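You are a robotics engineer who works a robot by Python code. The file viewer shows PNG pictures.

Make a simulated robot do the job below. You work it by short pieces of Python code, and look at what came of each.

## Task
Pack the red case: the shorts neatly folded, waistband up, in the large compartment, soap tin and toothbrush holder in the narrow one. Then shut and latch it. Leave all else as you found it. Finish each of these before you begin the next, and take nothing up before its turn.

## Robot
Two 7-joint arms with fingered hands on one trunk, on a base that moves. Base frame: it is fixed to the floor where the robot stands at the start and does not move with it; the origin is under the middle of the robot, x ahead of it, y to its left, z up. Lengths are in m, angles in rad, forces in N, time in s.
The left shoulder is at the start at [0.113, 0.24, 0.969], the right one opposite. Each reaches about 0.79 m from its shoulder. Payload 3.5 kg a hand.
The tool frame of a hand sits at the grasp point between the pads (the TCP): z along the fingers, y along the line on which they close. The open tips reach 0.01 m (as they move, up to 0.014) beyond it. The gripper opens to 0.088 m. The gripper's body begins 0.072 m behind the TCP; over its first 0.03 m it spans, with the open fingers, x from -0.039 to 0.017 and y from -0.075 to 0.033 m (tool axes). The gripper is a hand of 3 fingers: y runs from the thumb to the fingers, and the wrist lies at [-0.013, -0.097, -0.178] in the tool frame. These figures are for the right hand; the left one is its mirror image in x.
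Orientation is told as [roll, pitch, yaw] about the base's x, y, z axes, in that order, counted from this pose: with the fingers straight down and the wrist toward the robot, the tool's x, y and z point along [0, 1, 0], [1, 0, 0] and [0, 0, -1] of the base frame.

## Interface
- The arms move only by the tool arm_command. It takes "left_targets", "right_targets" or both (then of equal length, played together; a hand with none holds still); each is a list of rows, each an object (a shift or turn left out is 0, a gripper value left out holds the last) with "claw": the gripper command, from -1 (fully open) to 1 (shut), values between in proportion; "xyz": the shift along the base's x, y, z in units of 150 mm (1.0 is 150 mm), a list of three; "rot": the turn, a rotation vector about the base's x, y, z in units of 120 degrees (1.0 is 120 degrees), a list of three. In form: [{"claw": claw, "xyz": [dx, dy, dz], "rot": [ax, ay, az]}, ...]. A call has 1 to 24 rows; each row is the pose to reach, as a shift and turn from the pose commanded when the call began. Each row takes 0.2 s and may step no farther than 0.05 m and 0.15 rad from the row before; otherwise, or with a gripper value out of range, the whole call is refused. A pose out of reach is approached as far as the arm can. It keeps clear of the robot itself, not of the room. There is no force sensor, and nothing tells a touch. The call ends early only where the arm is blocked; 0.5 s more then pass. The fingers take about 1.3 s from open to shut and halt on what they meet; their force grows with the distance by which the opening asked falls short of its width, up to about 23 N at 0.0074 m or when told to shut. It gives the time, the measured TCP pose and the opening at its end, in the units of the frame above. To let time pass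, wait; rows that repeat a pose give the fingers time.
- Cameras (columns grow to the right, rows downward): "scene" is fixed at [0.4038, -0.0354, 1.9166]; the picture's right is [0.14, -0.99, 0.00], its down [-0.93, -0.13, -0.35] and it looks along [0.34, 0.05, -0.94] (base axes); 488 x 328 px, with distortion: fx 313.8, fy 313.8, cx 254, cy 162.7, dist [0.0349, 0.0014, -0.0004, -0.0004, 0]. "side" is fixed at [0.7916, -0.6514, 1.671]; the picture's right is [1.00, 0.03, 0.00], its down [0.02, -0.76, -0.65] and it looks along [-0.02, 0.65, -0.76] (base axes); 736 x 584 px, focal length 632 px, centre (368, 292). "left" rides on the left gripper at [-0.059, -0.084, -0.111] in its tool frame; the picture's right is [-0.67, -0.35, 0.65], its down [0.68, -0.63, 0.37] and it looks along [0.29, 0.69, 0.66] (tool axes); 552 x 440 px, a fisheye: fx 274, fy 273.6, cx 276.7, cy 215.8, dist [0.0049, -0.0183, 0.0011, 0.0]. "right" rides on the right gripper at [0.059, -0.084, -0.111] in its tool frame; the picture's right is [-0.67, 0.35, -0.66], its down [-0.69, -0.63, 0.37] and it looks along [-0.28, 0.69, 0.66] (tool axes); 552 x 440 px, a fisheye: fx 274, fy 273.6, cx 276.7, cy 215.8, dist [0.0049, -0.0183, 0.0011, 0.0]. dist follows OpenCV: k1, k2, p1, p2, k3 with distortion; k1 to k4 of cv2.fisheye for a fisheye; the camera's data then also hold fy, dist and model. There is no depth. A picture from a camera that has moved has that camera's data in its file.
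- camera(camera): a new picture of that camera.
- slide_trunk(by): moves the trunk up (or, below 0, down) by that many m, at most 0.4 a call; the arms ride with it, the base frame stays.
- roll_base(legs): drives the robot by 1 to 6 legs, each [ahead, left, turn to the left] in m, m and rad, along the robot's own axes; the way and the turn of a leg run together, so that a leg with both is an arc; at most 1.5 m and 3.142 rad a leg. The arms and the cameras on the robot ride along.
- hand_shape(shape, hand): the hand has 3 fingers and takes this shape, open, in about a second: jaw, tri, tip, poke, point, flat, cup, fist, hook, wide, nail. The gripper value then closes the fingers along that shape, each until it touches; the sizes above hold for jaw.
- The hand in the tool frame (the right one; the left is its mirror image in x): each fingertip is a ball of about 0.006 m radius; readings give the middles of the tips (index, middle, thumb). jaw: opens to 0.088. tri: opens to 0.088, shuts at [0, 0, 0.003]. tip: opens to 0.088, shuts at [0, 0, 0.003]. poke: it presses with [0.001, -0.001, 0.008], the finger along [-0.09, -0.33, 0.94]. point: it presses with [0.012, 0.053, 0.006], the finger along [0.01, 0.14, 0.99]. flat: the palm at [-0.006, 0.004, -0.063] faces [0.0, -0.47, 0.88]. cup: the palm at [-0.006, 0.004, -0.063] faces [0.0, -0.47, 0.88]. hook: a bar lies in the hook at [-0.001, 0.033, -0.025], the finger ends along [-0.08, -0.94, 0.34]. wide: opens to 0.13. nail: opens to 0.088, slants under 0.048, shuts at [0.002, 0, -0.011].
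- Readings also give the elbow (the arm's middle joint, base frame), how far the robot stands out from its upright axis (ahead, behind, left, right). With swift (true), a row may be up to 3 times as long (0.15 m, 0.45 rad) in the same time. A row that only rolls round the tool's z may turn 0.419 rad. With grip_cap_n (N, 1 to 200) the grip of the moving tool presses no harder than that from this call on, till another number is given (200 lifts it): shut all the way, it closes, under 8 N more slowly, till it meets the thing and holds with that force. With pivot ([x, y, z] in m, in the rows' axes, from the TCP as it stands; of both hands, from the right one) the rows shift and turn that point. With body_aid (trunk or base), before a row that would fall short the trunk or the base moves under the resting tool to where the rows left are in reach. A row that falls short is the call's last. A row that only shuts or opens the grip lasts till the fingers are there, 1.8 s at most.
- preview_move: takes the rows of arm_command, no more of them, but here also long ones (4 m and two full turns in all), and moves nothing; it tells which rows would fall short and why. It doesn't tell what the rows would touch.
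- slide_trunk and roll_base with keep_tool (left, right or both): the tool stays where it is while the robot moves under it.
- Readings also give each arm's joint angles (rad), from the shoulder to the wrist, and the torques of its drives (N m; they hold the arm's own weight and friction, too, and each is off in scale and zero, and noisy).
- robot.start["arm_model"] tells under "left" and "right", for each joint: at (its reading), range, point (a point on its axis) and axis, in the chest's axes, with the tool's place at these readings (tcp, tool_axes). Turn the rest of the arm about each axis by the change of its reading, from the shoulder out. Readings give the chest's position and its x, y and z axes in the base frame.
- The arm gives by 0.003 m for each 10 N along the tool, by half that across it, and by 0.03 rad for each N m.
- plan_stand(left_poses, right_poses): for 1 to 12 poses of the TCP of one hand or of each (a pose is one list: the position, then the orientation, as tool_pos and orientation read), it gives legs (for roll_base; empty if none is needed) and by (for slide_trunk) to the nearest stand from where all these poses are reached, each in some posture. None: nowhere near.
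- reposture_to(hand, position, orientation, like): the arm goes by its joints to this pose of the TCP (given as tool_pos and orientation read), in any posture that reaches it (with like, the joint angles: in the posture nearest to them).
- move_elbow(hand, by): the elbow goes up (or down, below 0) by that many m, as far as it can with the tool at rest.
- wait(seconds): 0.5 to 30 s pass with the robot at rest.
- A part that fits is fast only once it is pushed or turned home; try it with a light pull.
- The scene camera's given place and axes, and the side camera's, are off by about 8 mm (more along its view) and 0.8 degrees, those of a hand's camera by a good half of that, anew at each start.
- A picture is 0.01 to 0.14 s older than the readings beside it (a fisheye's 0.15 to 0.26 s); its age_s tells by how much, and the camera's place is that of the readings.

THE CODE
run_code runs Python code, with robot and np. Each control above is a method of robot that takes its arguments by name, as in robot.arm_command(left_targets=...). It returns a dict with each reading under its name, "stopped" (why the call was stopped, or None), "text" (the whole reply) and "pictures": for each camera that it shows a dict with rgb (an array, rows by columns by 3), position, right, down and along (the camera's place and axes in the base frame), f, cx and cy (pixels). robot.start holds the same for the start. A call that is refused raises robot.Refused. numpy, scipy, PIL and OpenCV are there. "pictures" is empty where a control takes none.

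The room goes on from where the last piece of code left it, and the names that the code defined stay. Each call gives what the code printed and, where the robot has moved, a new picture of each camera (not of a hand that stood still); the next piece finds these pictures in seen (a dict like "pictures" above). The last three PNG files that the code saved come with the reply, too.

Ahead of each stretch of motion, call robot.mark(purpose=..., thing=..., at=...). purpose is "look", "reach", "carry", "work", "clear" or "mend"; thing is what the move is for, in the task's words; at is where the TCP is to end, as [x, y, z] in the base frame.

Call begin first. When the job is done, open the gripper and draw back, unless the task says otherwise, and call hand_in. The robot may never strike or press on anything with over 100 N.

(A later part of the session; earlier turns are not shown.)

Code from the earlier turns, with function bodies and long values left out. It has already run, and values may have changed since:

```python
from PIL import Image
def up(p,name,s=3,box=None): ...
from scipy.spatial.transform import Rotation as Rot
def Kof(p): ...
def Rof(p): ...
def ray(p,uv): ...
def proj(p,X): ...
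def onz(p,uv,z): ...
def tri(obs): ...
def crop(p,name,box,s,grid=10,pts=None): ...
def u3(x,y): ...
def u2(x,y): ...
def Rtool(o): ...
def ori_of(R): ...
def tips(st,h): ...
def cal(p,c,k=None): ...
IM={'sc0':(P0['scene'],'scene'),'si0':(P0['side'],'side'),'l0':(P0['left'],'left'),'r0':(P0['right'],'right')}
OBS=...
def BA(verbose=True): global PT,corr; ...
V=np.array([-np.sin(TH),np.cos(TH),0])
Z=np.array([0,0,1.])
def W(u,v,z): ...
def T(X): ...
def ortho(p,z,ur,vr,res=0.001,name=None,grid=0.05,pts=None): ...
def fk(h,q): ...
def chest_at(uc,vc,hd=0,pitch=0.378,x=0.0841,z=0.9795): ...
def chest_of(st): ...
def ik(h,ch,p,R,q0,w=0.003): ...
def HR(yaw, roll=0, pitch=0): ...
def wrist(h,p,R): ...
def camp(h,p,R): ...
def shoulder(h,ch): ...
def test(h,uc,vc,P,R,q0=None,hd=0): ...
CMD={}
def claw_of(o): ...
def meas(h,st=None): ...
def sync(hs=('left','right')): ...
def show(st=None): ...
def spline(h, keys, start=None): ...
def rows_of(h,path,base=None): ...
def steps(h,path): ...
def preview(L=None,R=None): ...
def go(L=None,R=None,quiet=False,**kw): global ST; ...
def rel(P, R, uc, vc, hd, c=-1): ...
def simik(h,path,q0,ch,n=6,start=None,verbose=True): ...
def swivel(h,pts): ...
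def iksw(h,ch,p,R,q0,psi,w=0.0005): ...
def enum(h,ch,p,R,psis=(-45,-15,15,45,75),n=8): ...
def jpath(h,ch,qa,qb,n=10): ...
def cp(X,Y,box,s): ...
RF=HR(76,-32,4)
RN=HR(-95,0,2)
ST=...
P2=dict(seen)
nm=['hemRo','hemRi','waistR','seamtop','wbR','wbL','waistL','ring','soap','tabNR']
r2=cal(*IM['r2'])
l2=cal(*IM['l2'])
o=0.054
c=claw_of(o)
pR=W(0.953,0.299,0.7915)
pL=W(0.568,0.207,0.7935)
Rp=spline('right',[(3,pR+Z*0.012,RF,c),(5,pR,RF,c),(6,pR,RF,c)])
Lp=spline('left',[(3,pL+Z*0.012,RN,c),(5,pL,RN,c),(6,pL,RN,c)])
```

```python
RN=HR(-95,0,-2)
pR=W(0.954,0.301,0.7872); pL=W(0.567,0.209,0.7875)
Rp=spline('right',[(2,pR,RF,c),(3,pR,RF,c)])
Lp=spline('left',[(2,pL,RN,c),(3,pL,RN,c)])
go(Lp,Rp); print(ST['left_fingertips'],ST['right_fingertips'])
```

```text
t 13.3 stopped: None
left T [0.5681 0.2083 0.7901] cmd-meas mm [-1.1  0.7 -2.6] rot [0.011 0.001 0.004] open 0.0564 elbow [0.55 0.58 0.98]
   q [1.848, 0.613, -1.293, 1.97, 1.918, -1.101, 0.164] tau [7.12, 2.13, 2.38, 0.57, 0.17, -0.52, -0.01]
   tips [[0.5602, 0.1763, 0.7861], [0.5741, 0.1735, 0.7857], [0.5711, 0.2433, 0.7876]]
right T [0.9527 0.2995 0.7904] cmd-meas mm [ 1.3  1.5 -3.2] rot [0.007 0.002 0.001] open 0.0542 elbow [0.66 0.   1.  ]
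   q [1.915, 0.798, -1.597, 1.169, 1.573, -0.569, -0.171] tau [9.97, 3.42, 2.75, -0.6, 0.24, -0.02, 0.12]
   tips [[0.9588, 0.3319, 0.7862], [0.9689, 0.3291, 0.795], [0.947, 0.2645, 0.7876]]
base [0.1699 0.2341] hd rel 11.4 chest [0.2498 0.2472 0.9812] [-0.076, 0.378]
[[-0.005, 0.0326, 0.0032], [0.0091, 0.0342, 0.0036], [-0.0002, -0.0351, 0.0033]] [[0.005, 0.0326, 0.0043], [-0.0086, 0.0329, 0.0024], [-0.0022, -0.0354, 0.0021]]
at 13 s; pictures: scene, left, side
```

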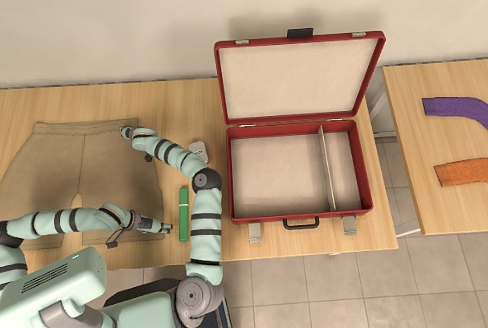

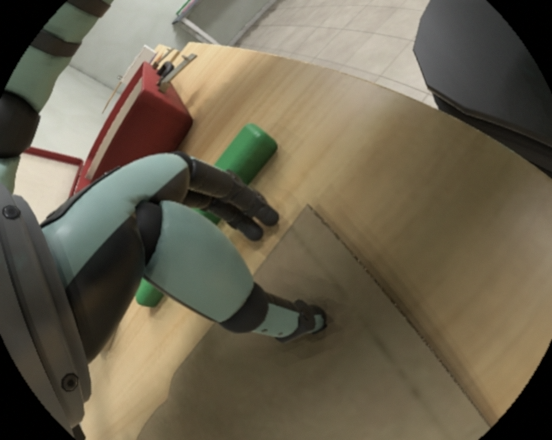

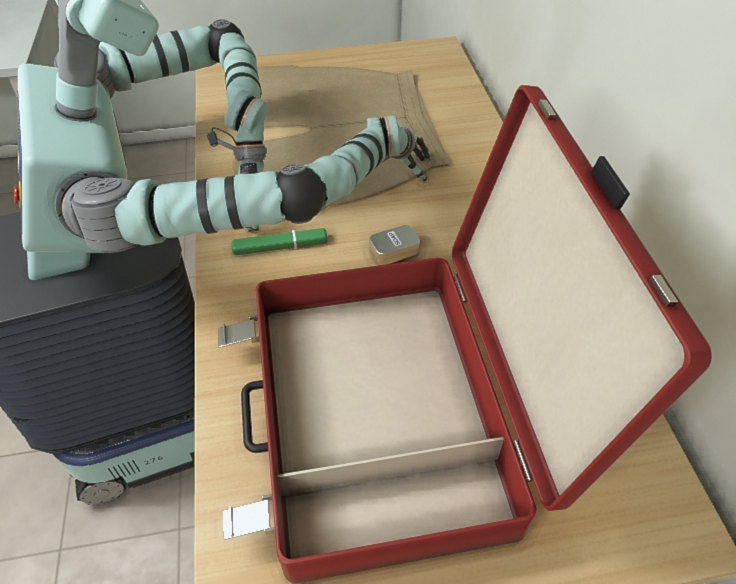

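```python
def hz(v): v=np.array(v)*[1,1,0]; return v/np.linalg.norm(v)
def pinch(h,sign,o0,dz=0.001,n=5,frac=0.9,oend=0.004):
    p0,R,_=CMD[h]; d=hz(R[:,1])*sign; out=[]
    for k in range(1,n+1):
        o=o0+(oend-o0)*k/n
        out.append([p0+d*(o0-o)/2*frac+Z*dz*min(1,(k+1)/n),R,claw_of(o) if k<n else 1.0])
    return out+[out[-1]]*2
Rp=pinch('right',+1,0.054,dz=0.002); Lp=pinch('left',-1,0.054,dz=0.001)
robot.mark(purpose='work',thing='shorts',at=Rp[-1][0].tolist())
Rp+=spline('right',[(2,Rp[-1][0]+Z*0.025+V*0.012,None,None)],start=Rp[-1])
Lp+=spline('left',[(2,Lp[-1][0]+Z*0.03+V*0.015,None,None)],start=Lp[-1])
go(Lp,Rp); print(ST['left_fingertips'],ST['right_fingertips'])
```

```text
t 16.4 stopped: None
left T [0.5673 0.2466 0.8178] cmd-meas mm [ 1.7 -0.2  0.7] rot [ 0.003 -0.001  0.005] open 0.0 elbow [0.54 0.62 1.  ]
   q [1.874, 0.747, -1.246, 2.049, 2.039, -1.148, 0.133] tau [9.67, 2.18, 7.94, -0.24, 0.2, 0.23, 0.0]
   tips [[0.5616, 0.2445, 0.8144], [0.5768, 0.2438, 0.8114], [0.5686, 0.2561, 0.8143]]
right T [0.9588 0.3356 0.8147] cmd-meas mm [ 0.7 -0.8 -0.5] rot [-0.001  0.001  0.   ] open 0.0 elbow [0.66 0.04 1.01]
   q [1.974, 0.703, -1.588, 1.054, 1.67, -0.623, -0.211] tau [15.12, 4.6, 4.9, -1.08, -0.08, 0.38, 0.0]
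   tips [[0.9564, 0.3387, 0.8102], [0.9684, 0.3333, 0.8172], [0.961, 0.3326, 0.8136]]
base [0.1699 0.2341] hd rel 11.4 chest [0.253  0.249  0.9791] [-0.076, 0.378]
[[-0.0054, 0.0027, 0.0033], [0.0098, 0.0021, 0.0063], [0.0005, -0.0095, 0.0038]] [[0.0051, 0.0021, 0.0023], [-0.0097, 0.0003, 0.0031], [-0.002, -0.0025, 0.0023]]
at 16 s; pictures: scene, right, left, side
```

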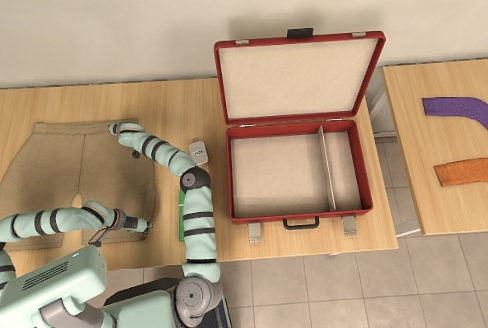

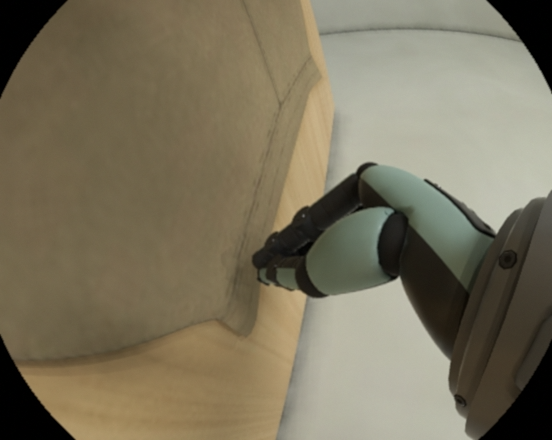

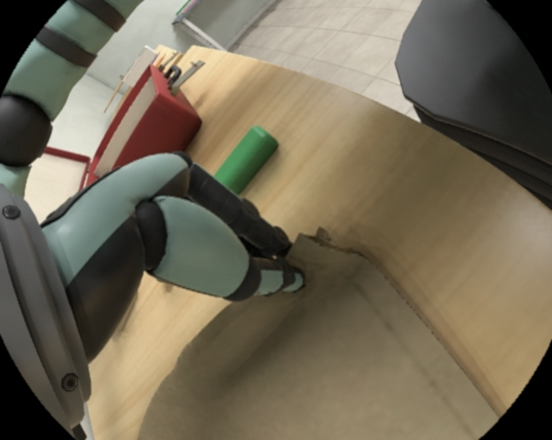

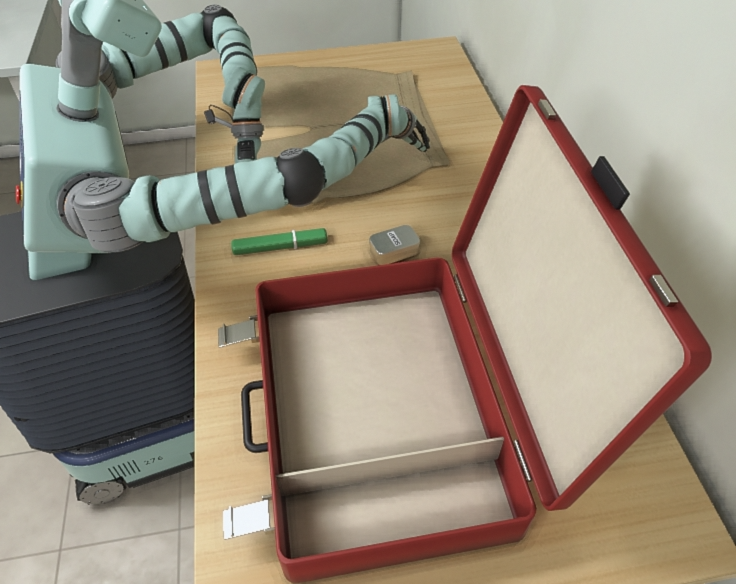

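```python
P3=dict(seen)
crop(seen['right'],'a.png',(150,170,350,380),6)
crop(seen['left'],'b.png',(210,170,410,380),6)
crop(seen['scene'],'c.png',(80,100,200,260),8)
```

```text
at 16 s; pictures: a.png, b.png, c.png
```

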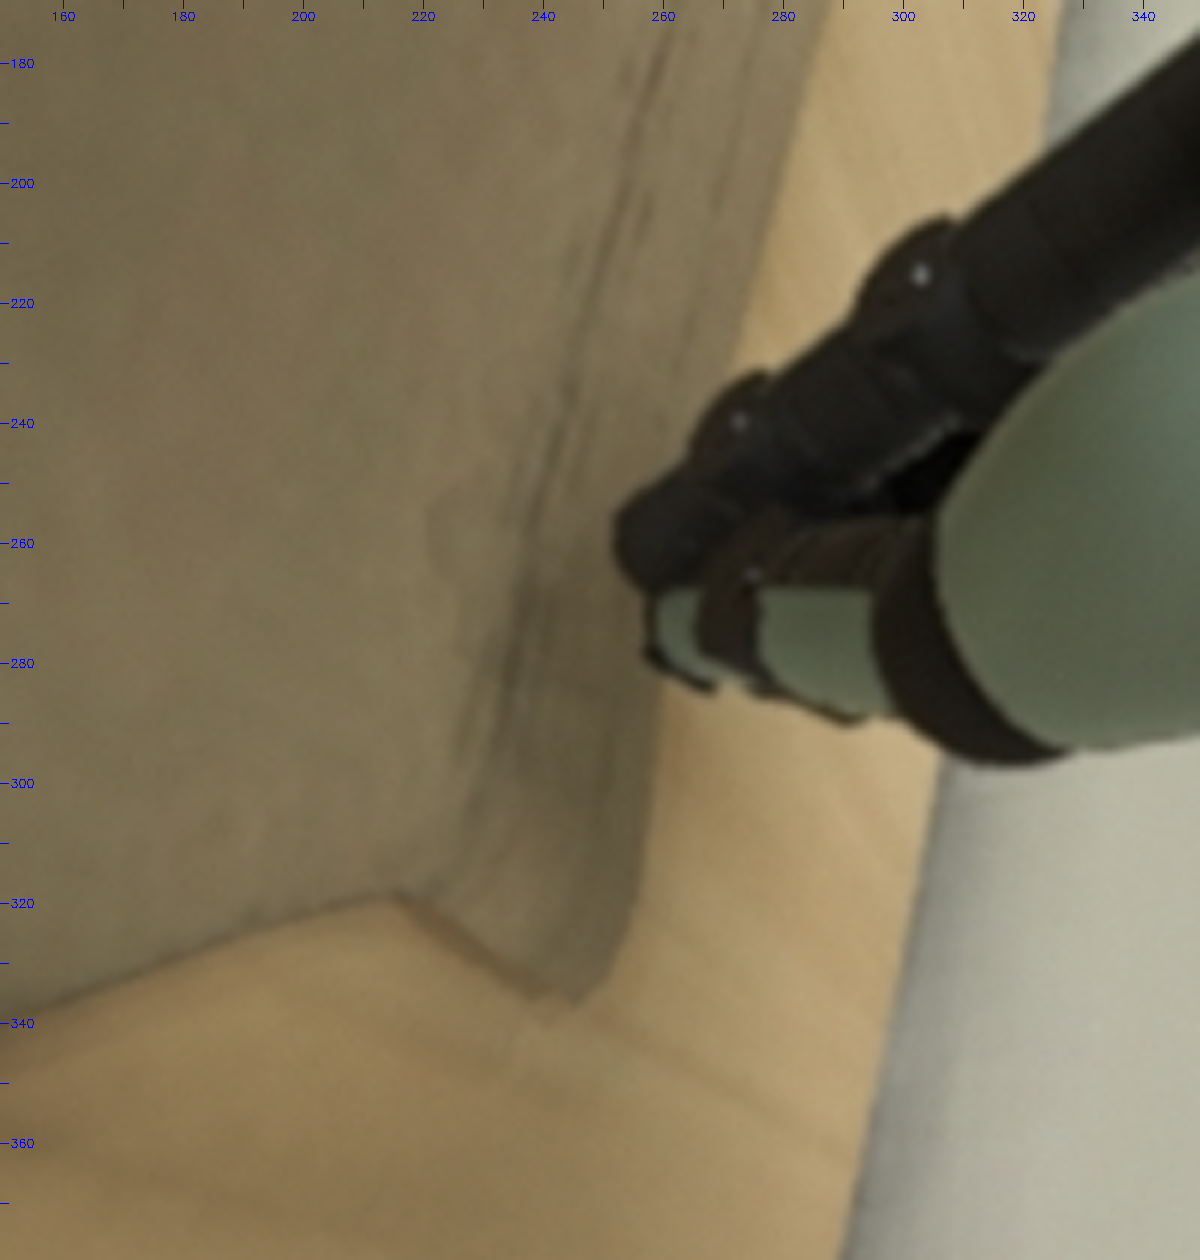

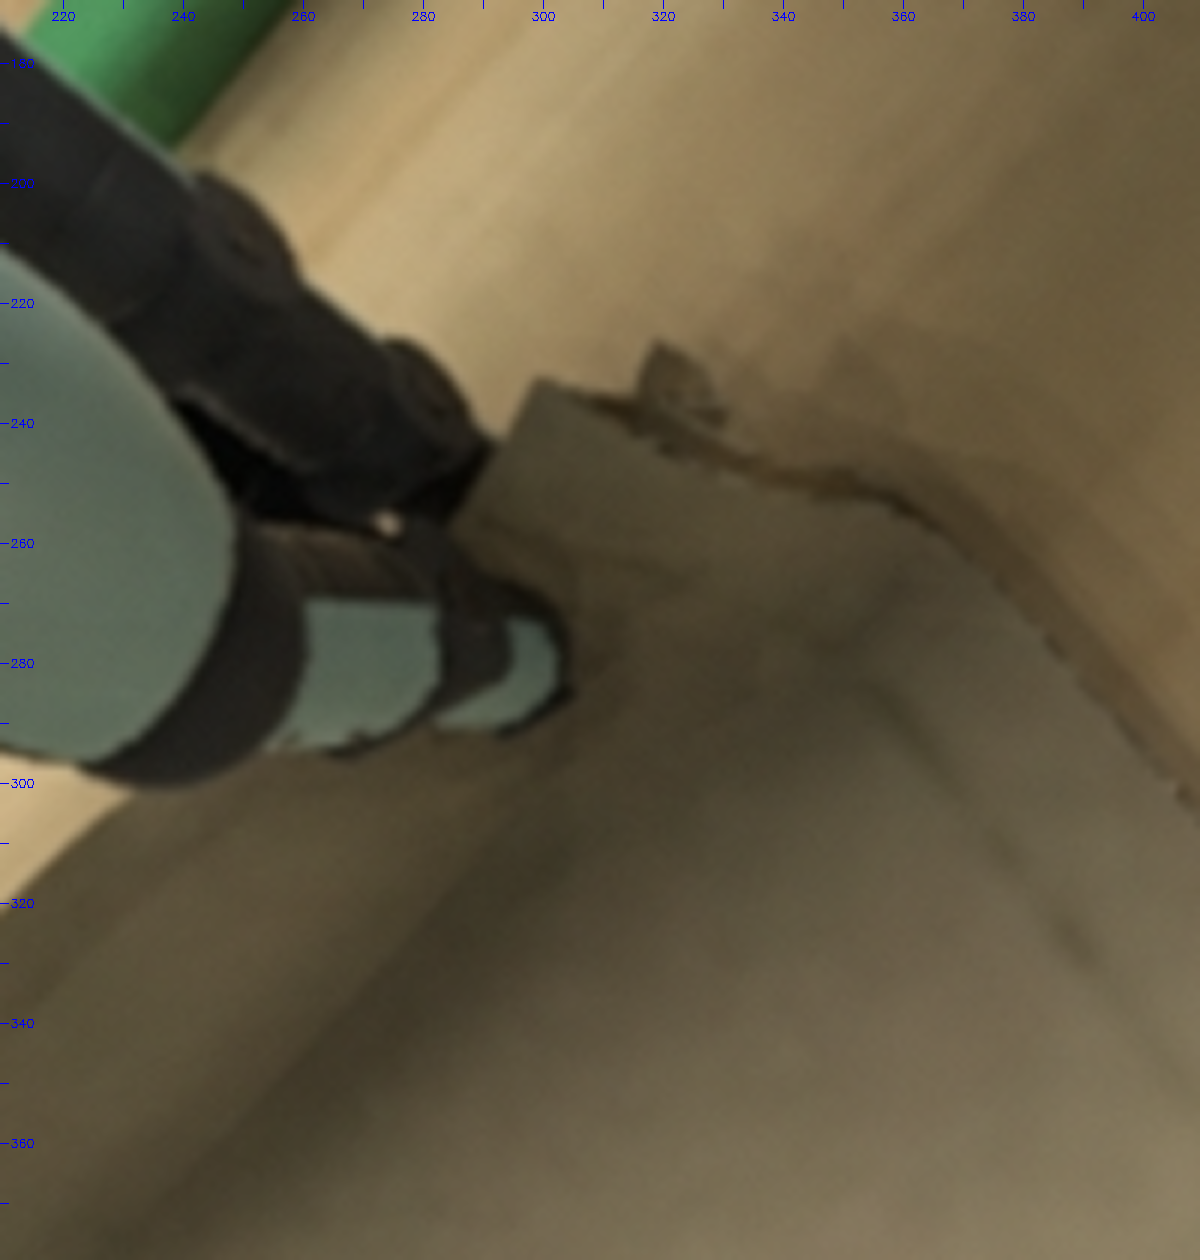

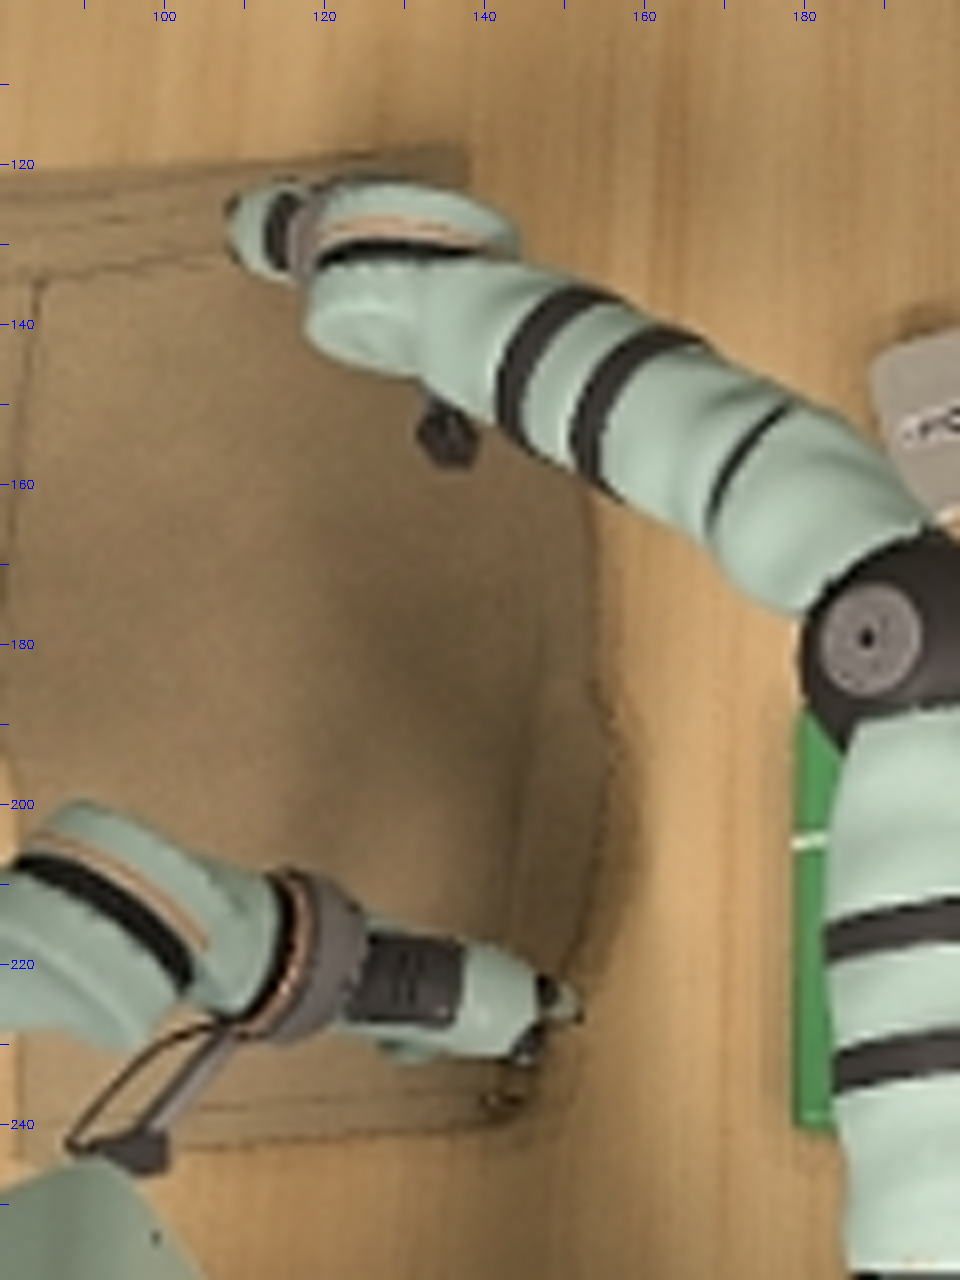

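```python
def tipl(h,o):
    sx=1 if h=='right' else -1
    return {'i':np.array([0.005*sx,o/2+0.006,0.0038]),'m':np.array([-0.009*sx,o/2+0.006,0.003]),'t':np.array([-0.001*sx,-(o/2+0.006),0.003])}
def far_pose(o,idx_uv,yaw=80,roll=-28,dzi=0.003,zt=0.783):
    t=tipl('right',o)
    from scipy.optimize import brentq
    f=lambda p:(HR(yaw,roll,p)@(t['i']-t['t']))[2]-dzi
    p=brentq(f,-10,60); p=min(p,17); R=HR(yaw,roll,p)
    P=W(idx_uv[0],idx_uv[1],0)-R@t['i']; P[2]=zt-(R@t['t'])[2]
    return [P,R,claw_of(o)]
idx=(0.993,0.343); o0=0.046
g=far_pose(o0,idx); print(T(g[0]),T(g[0]+g[1]@tipl('right',o0)['t']))
Rp=spline('right',[(3,g[0]+Z*0.02,g[1],g[2]),(5,g[0]+Z*0.004,g[1],g[2]),(6,g[0],g[1],g[2]),(7,g[0],g[1],g[2])])
for o in (0.038,0.030,0.022,0.014,0.006): Rp.append(far_pose(o,(idx[0],idx[1]-0.1*(o0-o))))
Rp.append([Rp[-1][0],Rp[-1][1],1.0])
print(steps('right',Rp)); r=preview(None,Rp)
if 'fall short' not in r['text']:
    robot.mark(purpose='mend',thing='shorts',at=Rp[-1][0].tolist())
    go(None,Rp); print(ST['right_fingertips'])
    crop(seen['right'] if False else robot.camera(camera='right')['pictures']['right'],'a.png',(150,170,350,380),6)
```

```text
[0.9905 0.3135 0.7884] [0.9878 0.285  0.783 ]
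(np.float64(0.0187), 0.058)
every row is in reach
right fingertips at the last pose, as now bent (base frame): [[0.899, 0.525, 0.782], [0.914, 0.53, 0.789], [0.905, 0.53, 0.788]]
t 21.9 stopped: None
left T [0.5685 0.2448 0.8169] cmd-meas mm [0.4 1.6 1.6] rot [ 0.003 -0.001  0.005] open 0.0 elbow [0.54 0.62 1.  ]
   q [1.873, 0.745, -1.246, 2.046, 2.039, -1.148, 0.129] tau [9.94, 2.25, 7.75, 0.01, 0.23, 0.27, 0.04]
   tips [[0.5623, 0.2441, 0.8142], [0.5781, 0.2436, 0.8116], [0.5714, 0.2545, 0.8126]]
right T [0.9937 0.3295 0.7901] cmd-meas mm [ 0.1 -1.  -2.4] rot [-0.002  0.001 -0.004] open 0.011 elbow [0.66 0.04 0.94]
   q [1.721, 0.614, -1.173, 0.75, 2.061, -0.6, -0.939] tau [10.9, 4.17, 2.07, 0.61, -0.1, -0.73, 0.04]
   tips [[0.9936, 0.3423, 0.7898], [1.004, 0.3379, 0.7956], [0.9924, 0.3295, 0.791]]
base [0.1699 0.2341] hd rel 11.4 chest [0.2533 0.2482 0.9809] [-0.076, 0.378]
[[0.0039, 0.012, 0.0025], [-0.0088, 0.0112, 0.0021], [0.0007, 0.0001, -0.0014]]
at 22 s; pictures: scene, right, side, a.png
```

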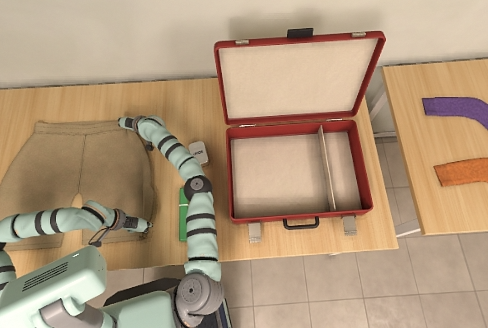

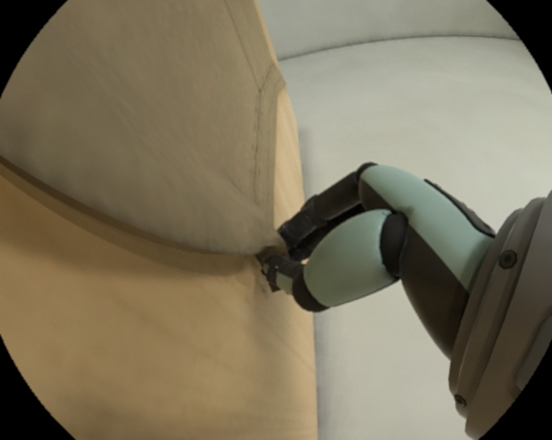

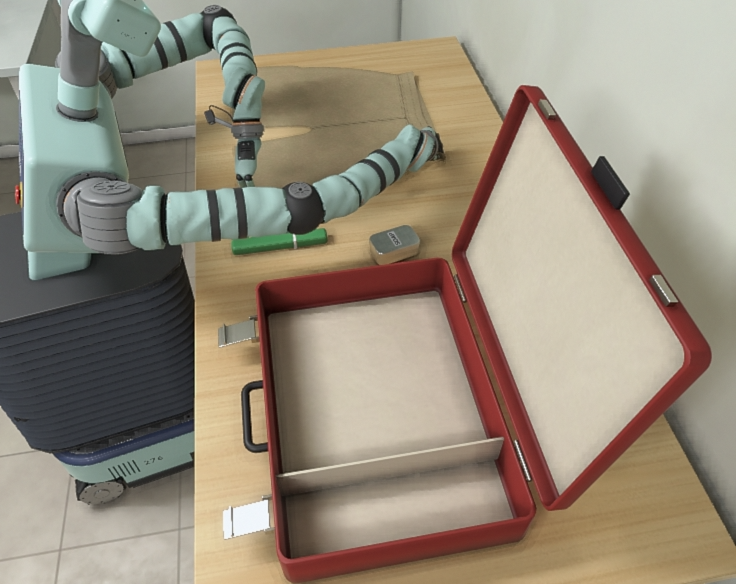

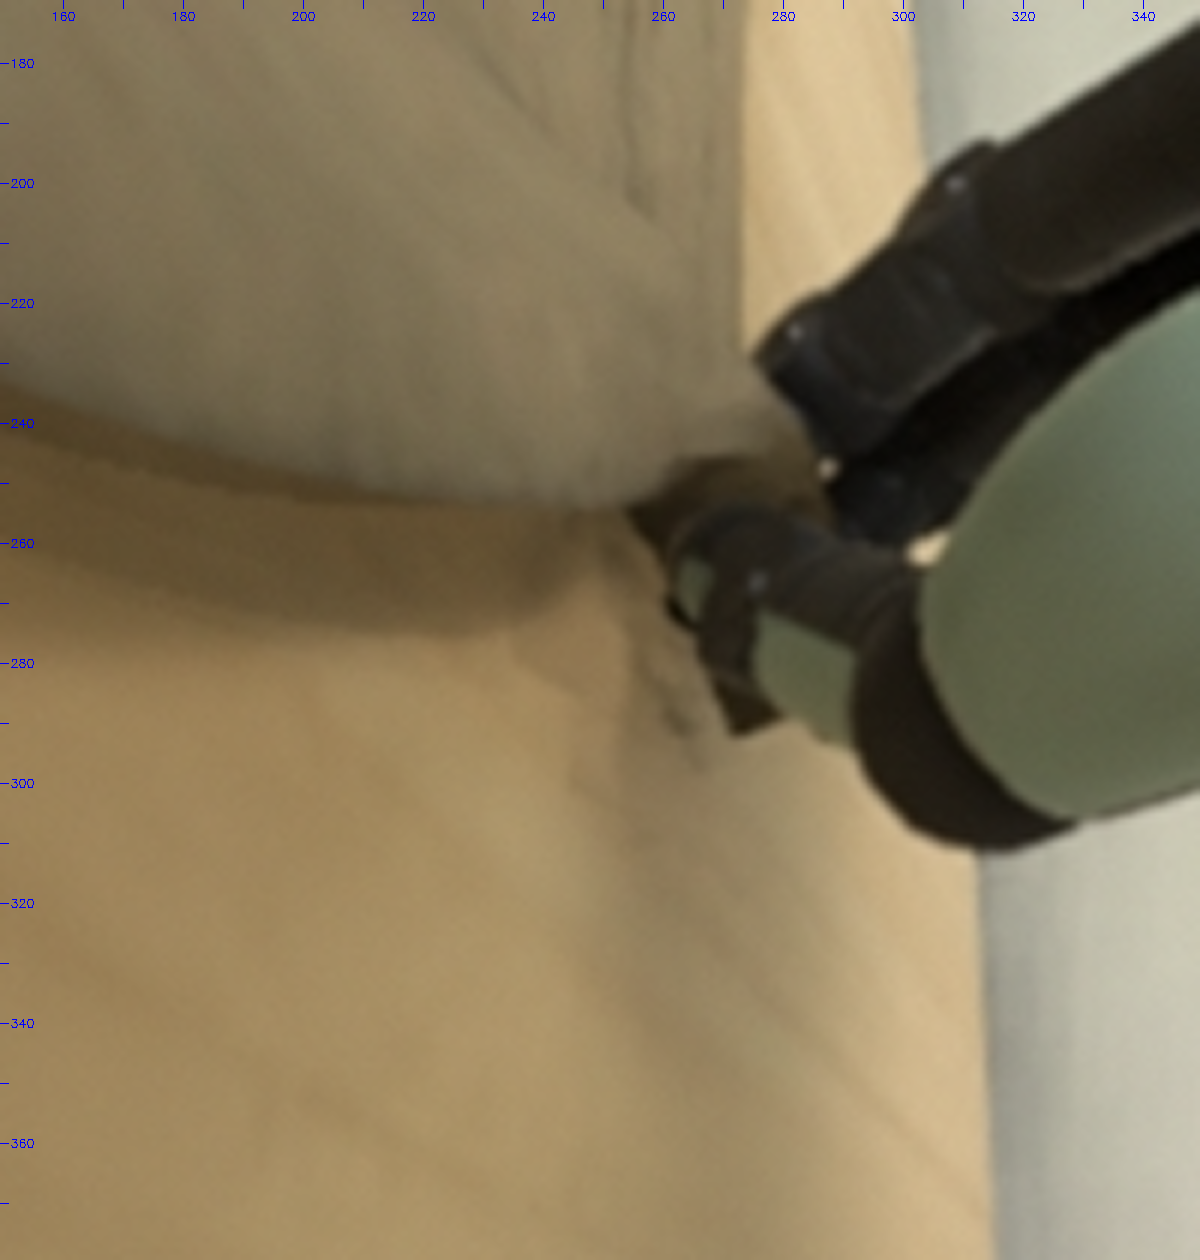

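```python
D=W(0.014,0.265,0)
RFa=HR(78,-34,8); RFe=HR(76,-40,4); RNa=HR(-92,0,5); RNe=HR(-88,0,20)
Rp1=spline('right',[(3,W(0.990,0.345,0.835),None,None),(6,W(0.984,0.372,0.868),RFa,None)])
Lp1=spline('left',[(3,W(0.565,0.30,0.885),None,None),(6,W(0.561,0.372,0.945),RNa,None)])
print(steps('right',Rp1),steps('left',Lp1))
R3=[[W(0.994,0.68,0.803)-D,RFe,1.0]]; L3=[[W(0.568,0.72,0.88)-D,RNe,1.0],[W(0.568,0.80,0.803)-D,RNe,1.0]]
r=preview(Lp1+L3,Rp1+R3+R3)
ch=chest_of(ST)
print(np.linalg.norm(wrist('right',R3[0][0],RFe)-shoulder('right',ch)),T(camp('right',R3[0][0],RFe)))
```

```text
(np.float64(0.018), 0.065) (np.float64(0.0325), 0.044)
every row is in reach
left fingertips at the last pose, as now bent (base frame): [[0.426, 0.635, 0.801], [0.442, 0.638, 0.799], [0.431, 0.646, 0.796]]
right fingertips at the last pose, as now bent (base frame): [[0.87, 0.62, 0.797], [0.881, 0.619, 0.808], [0.869, 0.609, 0.803]]
0.6131970232362841 [0.8458 0.3587 0.8441]
at 22 s; pictures: scene, side
```

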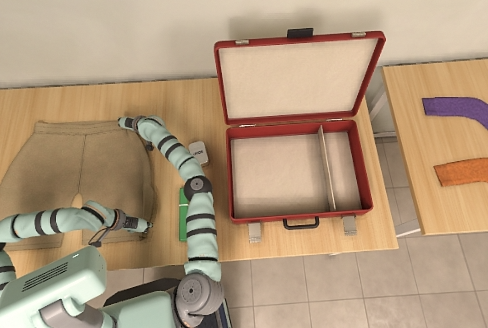

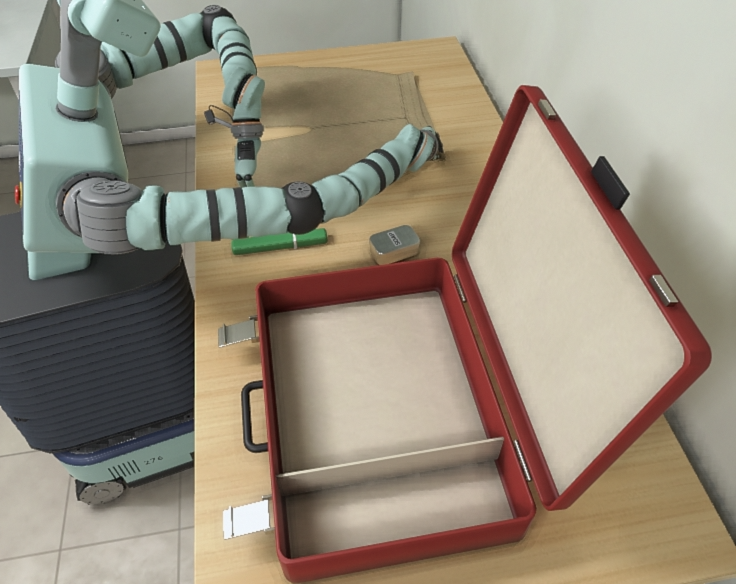

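```python
robot.mark(purpose='work',thing='shorts',at=W(0.994,0.68,0.803).tolist())
go(Lp1,Rp1); print(ST['left_fingertips'],ST['right_fingertips'])
```

```text
t 24.6 stopped: None
left T [0.5609 0.3716 0.9419] cmd-meas mm [0.1 0.4 3.1] rot [-0.002  0.001 -0.002] open 0.0 elbow [0.44 0.73 1.04]
   q [1.857, 1.251, -0.949, 2.14, 2.595, -1.319, -0.094] tau [8.11, 2.24, 7.24, -1.09, 0.36, 0.28, 0.02]
   tips [[0.5548, 0.3703, 0.9393], [0.5719, 0.3703, 0.9376], [0.5632, 0.3809, 0.9365]]
right T [0.9844 0.3719 0.8684] cmd-meas mm [-0.4  0.1 -0.4] rot [0.004 0.001 0.004] open 0.0077 elbow [0.65 0.08 1.01]
   q [2.011, 0.557, -1.48, 0.766, 1.866, -0.67, -0.48] tau [16.39, 5.1, 3.83, -1.13, -0.12, 0.48, -0.04]
   tips [[0.9831, 0.3835, 0.8633], [0.9955, 0.3792, 0.8722], [0.9828, 0.3697, 0.8679]]
base [0.1699 0.2341] hd rel 11.4 chest [0.2529 0.2481 0.9801] [-0.076, 0.378]
[[-0.0061, 0.0013, 0.0027], [0.011, 0.0006, 0.0044], [0.002, -0.0098, 0.0046]] [[0.0067, 0.0103, 0.0034], [-0.0091, 0.0099, 0.0032], [0.001, -0.0025, -0.0005]]
at 25 s; pictures: scene, right, left, side
```

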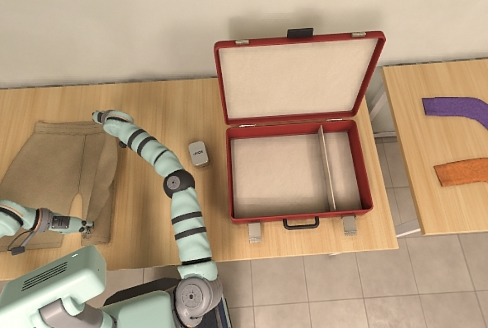

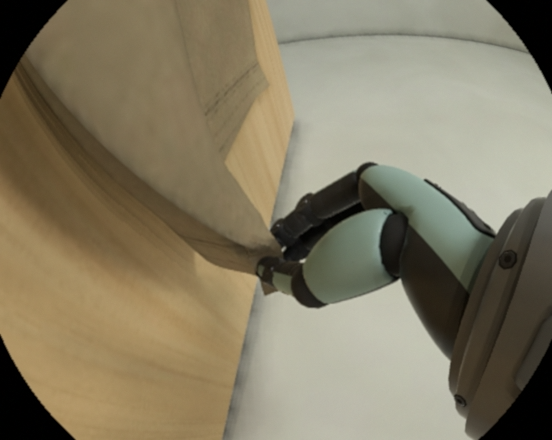

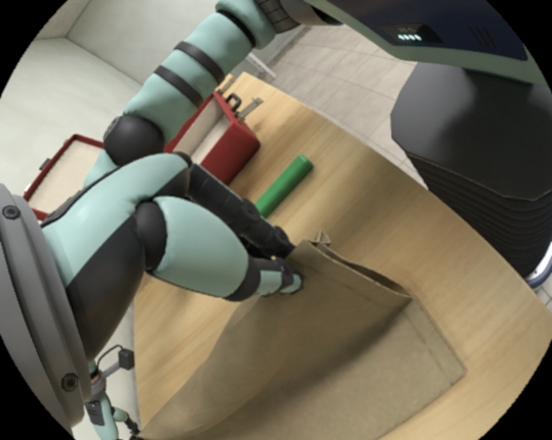

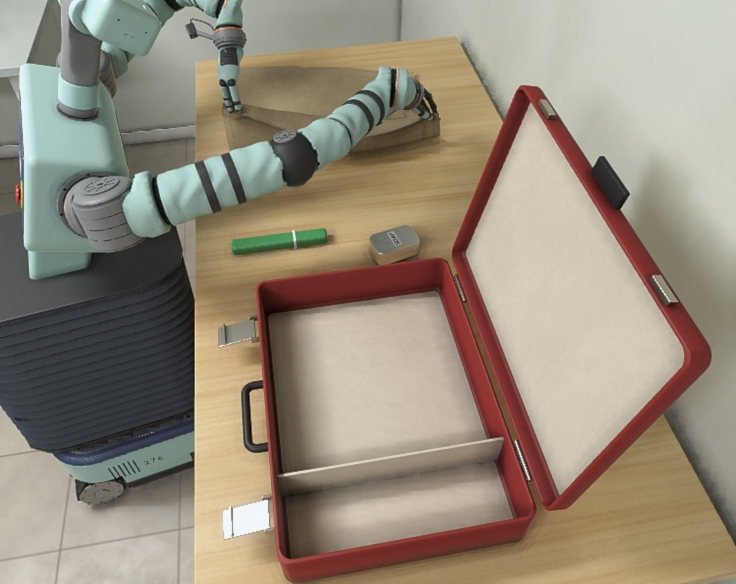

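```python
def heading(st=None):
    a=(st or ST)['chest axes']; return np.arctan2(-a[1][0],a[1][1])
def ride(Dv,turn=0.0,**kw):
    global ST
    hd=heading(); Rz=Rot.from_euler('z',hd+turn/2).as_matrix(); l=Rz.T@Dv
    if turn: l=l*(turn/2)/np.sin(turn/2)
    off={h:(CMD[h][0]-meas(h)[0]) for h in CMD}
    ST=robot.roll_base(legs=[[float(l[0]),float(l[1]),float(turn)]],**kw)
    sync(); show()
ride(D); print(ST['left_fingertips'],ST['right_fingertips'])
```

```text
t 27.3 stopped: None
left T [0.5737 0.6338 0.9418] cmd-meas mm [0. 0. 0.] rot [0. 0. 0.] open 0.0 elbow [0.46 0.99 1.04]
   q [1.855, 1.251, -0.949, 2.14, 2.595, -1.319, -0.096] tau [8.27, 1.89, 6.88, -1.05, 0.28, 0.24, 0.01]
   tips [[0.5676, 0.6325, 0.9392], [0.5847, 0.6325, 0.9375], [0.576, 0.6431, 0.9364]]
right T [0.9974 0.6321 0.8672] cmd-meas mm [0. 0. 0.] rot [0. 0. 0.] open 0.0077 elbow [0.66 0.35 1.02]
   q [2.011, 0.557, -1.48, 0.766, 1.866, -0.668, -0.48] tau [15.97, 5.34, 4.18, -1.01, -0.12, 0.49, -0.04]
   tips [[0.9962, 0.6438, 0.8621], [1.0086, 0.6394, 0.871], [0.9958, 0.63, 0.8667]]
base [0.182  0.4936] hd rel 11.2 chest [0.2671 0.5111 0.9799] [-0.077, 0.378]
[[-0.0061, 0.0013, 0.0027], [0.011, 0.0006, 0.0044], [0.002, -0.0098, 0.0046]] [[0.0067, 0.0103, 0.0034], [-0.0091, 0.0099, 0.0032], [0.001, -0.0025, -0.0005]]
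at 27 s; pictures: scene, right, left, side
```

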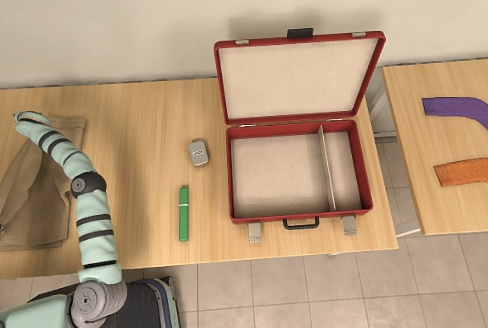

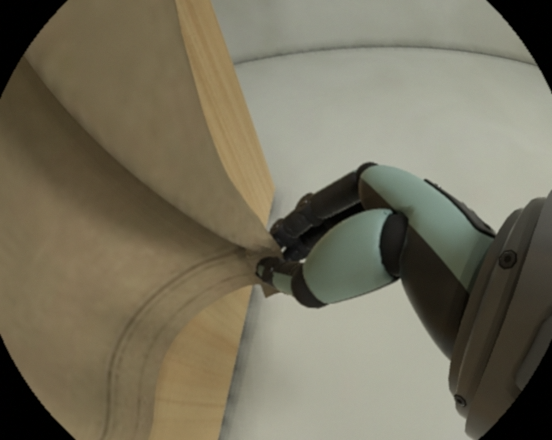

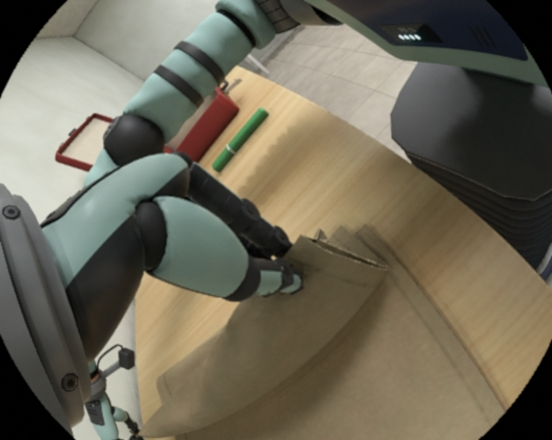

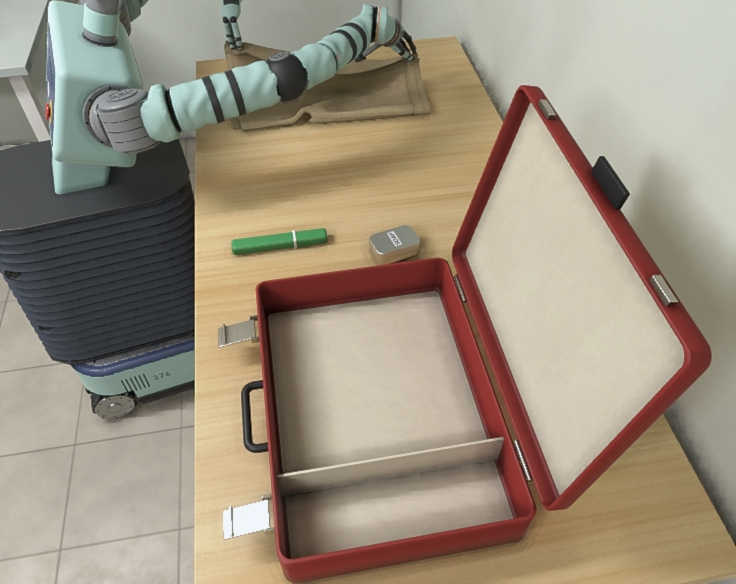

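```python
def tops(z=0.786,ur=(0.45,1.1),vr=(0.35,0.92),res=0.0008,cams=('scene','side'),name='a.png',P=None):
    P=P or seen
    ims=[ortho(cal(P[c],c),z,ur,vr,res) for c in cams]
    Image.fromarray(np.hstack(ims)).save(name)
tops(); tops(cams=('left','right'),name='b.png')
crop(seen['left'],'c.png',(120,190,540,440),3.3)
```

```text
at 27 s; pictures: a.png, b.png, c.png
```

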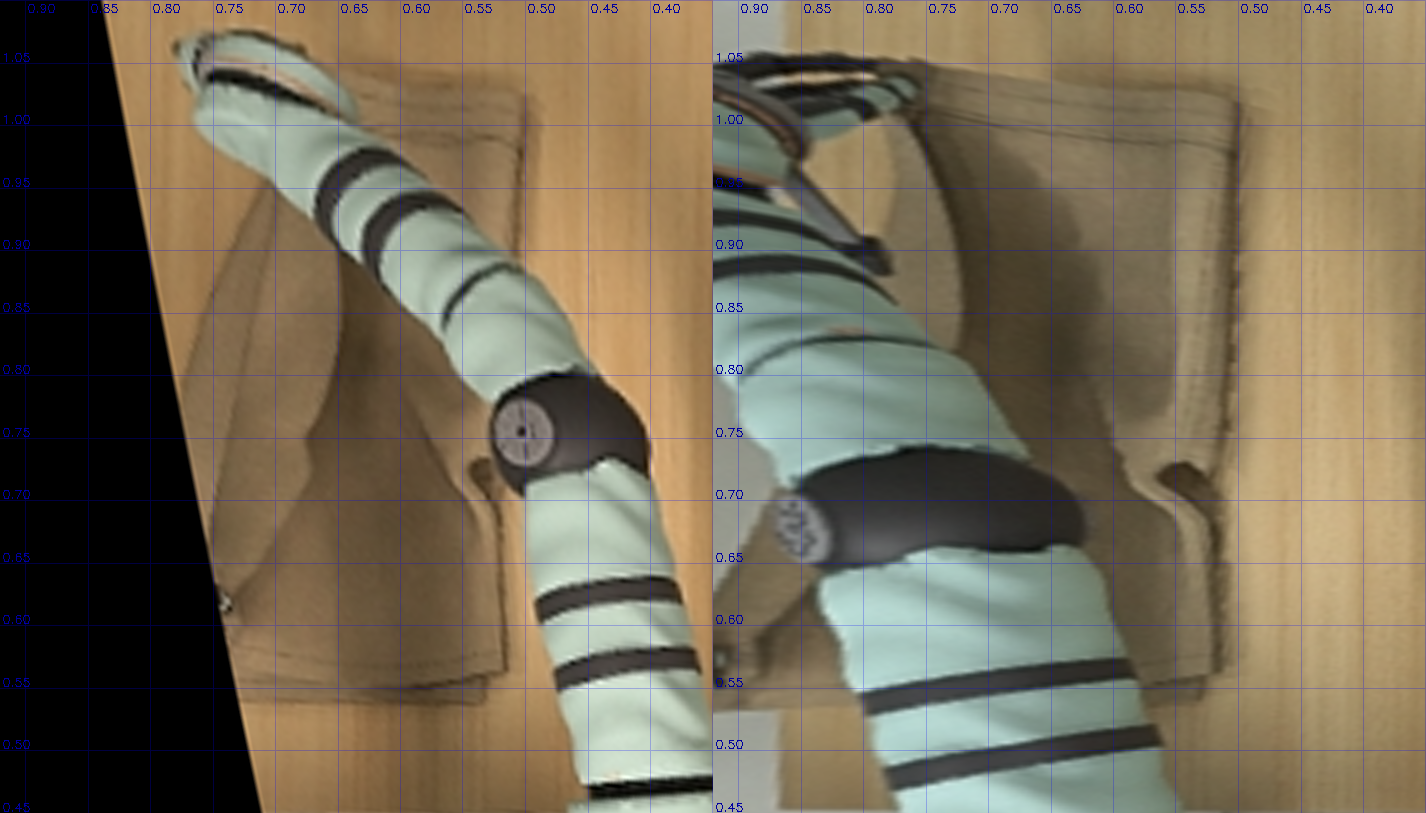

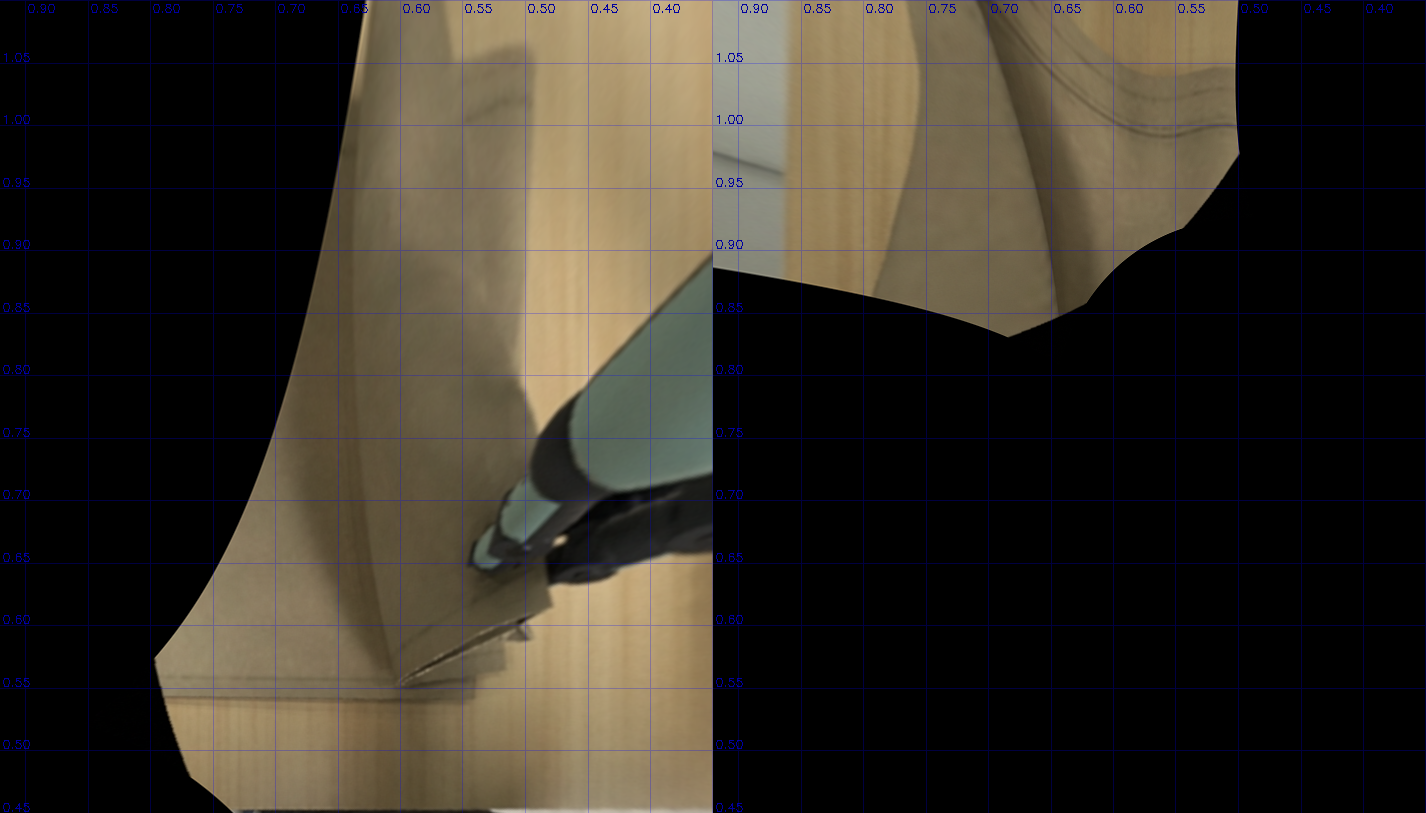

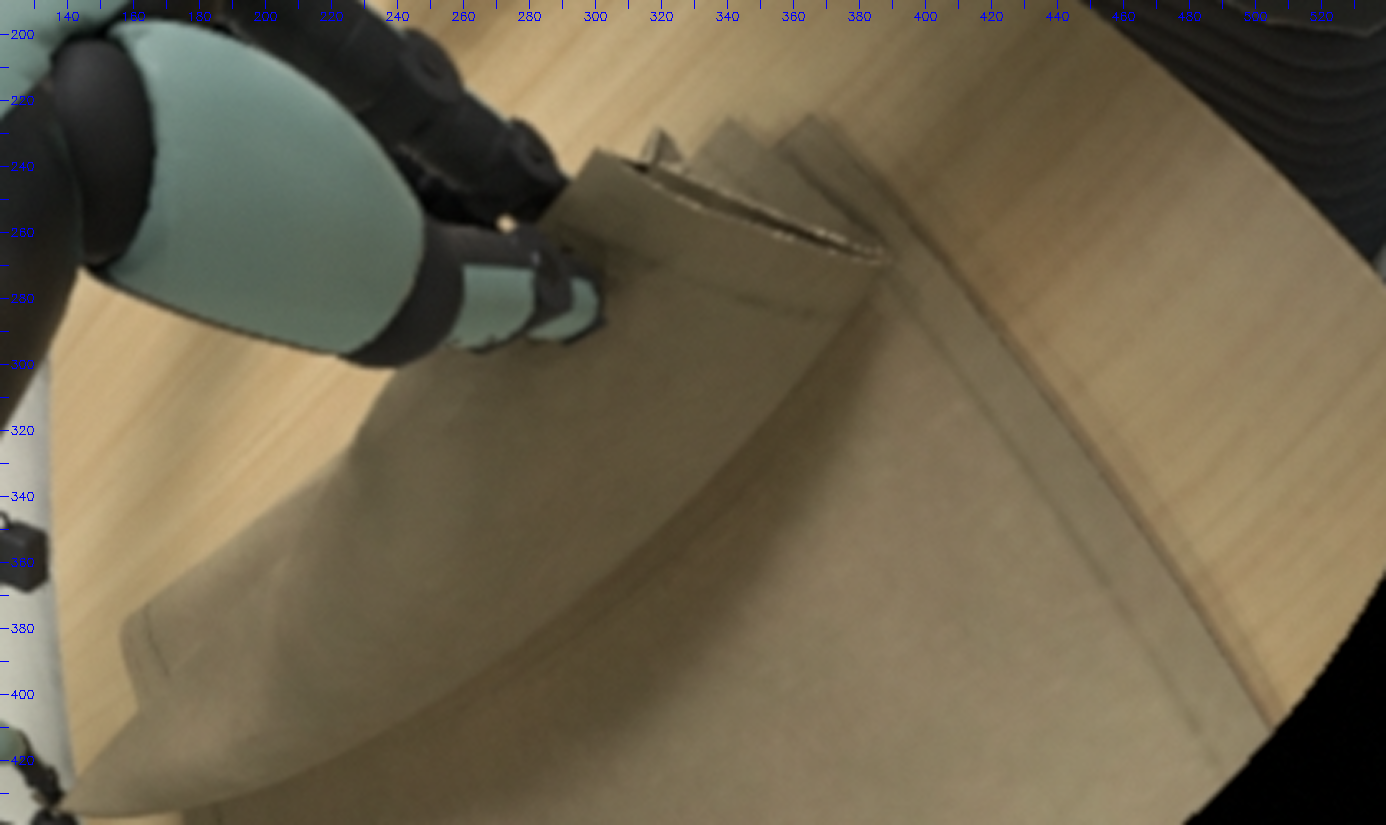

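```python
RFe=HR(78,-40,0); RNe=HR(-88,0,28)
Rp=spline('right',[(4,W(0.993,0.658,0.842),None,None),(8,W(0.992,0.676,0.806),RFe,None)])
Rp=[[p,R,c] for (p,_,c),(_,R,_) in zip(Rp,spline('right',[(8,None,RFe,None)]))]
Lp=spline('left',[(4,W(0.570,0.725,0.878),HR(-90,0,18),None),(8,W(0.567,0.797,0.806),RNe,None)])
print(steps('right',Rp),steps('left',Lp)); r=preview(Lp,Rp)
print(T(camp('left',Lp[-1][0],RNe)),T(camp('right',Rp[-1][0],RFe)))
if 'fall short' not in r['text']:
    go(Lp,Rp); print(ST['left_fingertips'],ST['right_fingertips'])
```

```text
(np.float64(0.0108), 0.021) (np.float64(0.029), 0.058)
every row is in reach
left fingertips at the last pose, as now bent (base frame): [[0.385, 0.893, 0.804], [0.402, 0.896, 0.802], [0.391, 0.904, 0.798]]
right fingertips at the last pose, as now bent (base frame): [[0.829, 0.877, 0.8], [0.84, 0.877, 0.81], [0.83, 0.865, 0.806]]
[0.5036 0.9211 0.8646] [0.8605 0.6181 0.8531]
t 30.3 stopped: None
left T [0.5682 0.7985 0.8057] cmd-meas mm [-1.2 -1.5  0.3] rot [ 0.     0.004 -0.002] open 0.0 elbow [0.29 1.05 0.9 ]
   q [0.585, 1.367, -0.185, 1.951, 2.861, -1.457, -0.892] tau [4.65, 7.09, 6.97, 0.44, 0.44, -0.08, 0.06]
   tips [[0.5626, 0.7964, 0.8029], [0.5786, 0.7946, 0.8023], [0.57, 0.8051, 0.797]]
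right T [0.9933 0.6764 0.8064] cmd-meas mm [-1.3 -0.4 -0.4] rot [ 0.002 -0.003 -0.   ] open 0.0077 elbow [0.64 0.42 0.98]
   q [1.972, 0.262, -1.527, 0.433, 1.78, -0.66, -0.56] tau [16.29, 6.27, 2.38, -1.5, -0.23, 0.28, -0.08]
   tips [[0.9925, 0.687, 0.7995], [1.0042, 0.6842, 0.8098], [0.9914, 0.6743, 0.8052]]
base [0.1819 0.4935] hd rel 11.2 chest [0.2653 0.5104 0.9808] [-0.077, 0.378]
[[-0.0057, 0.0004, 0.0033], [0.0102, 0.0022, 0.0051], [0.002, -0.0098, 0.0046]] [[0.0067, 0.0103, 0.0034], [-0.0091, 0.0099, 0.0032], [0.0019, -0.0024, 0.0]]
at 30 s; pictures: scene, right, left, side
```

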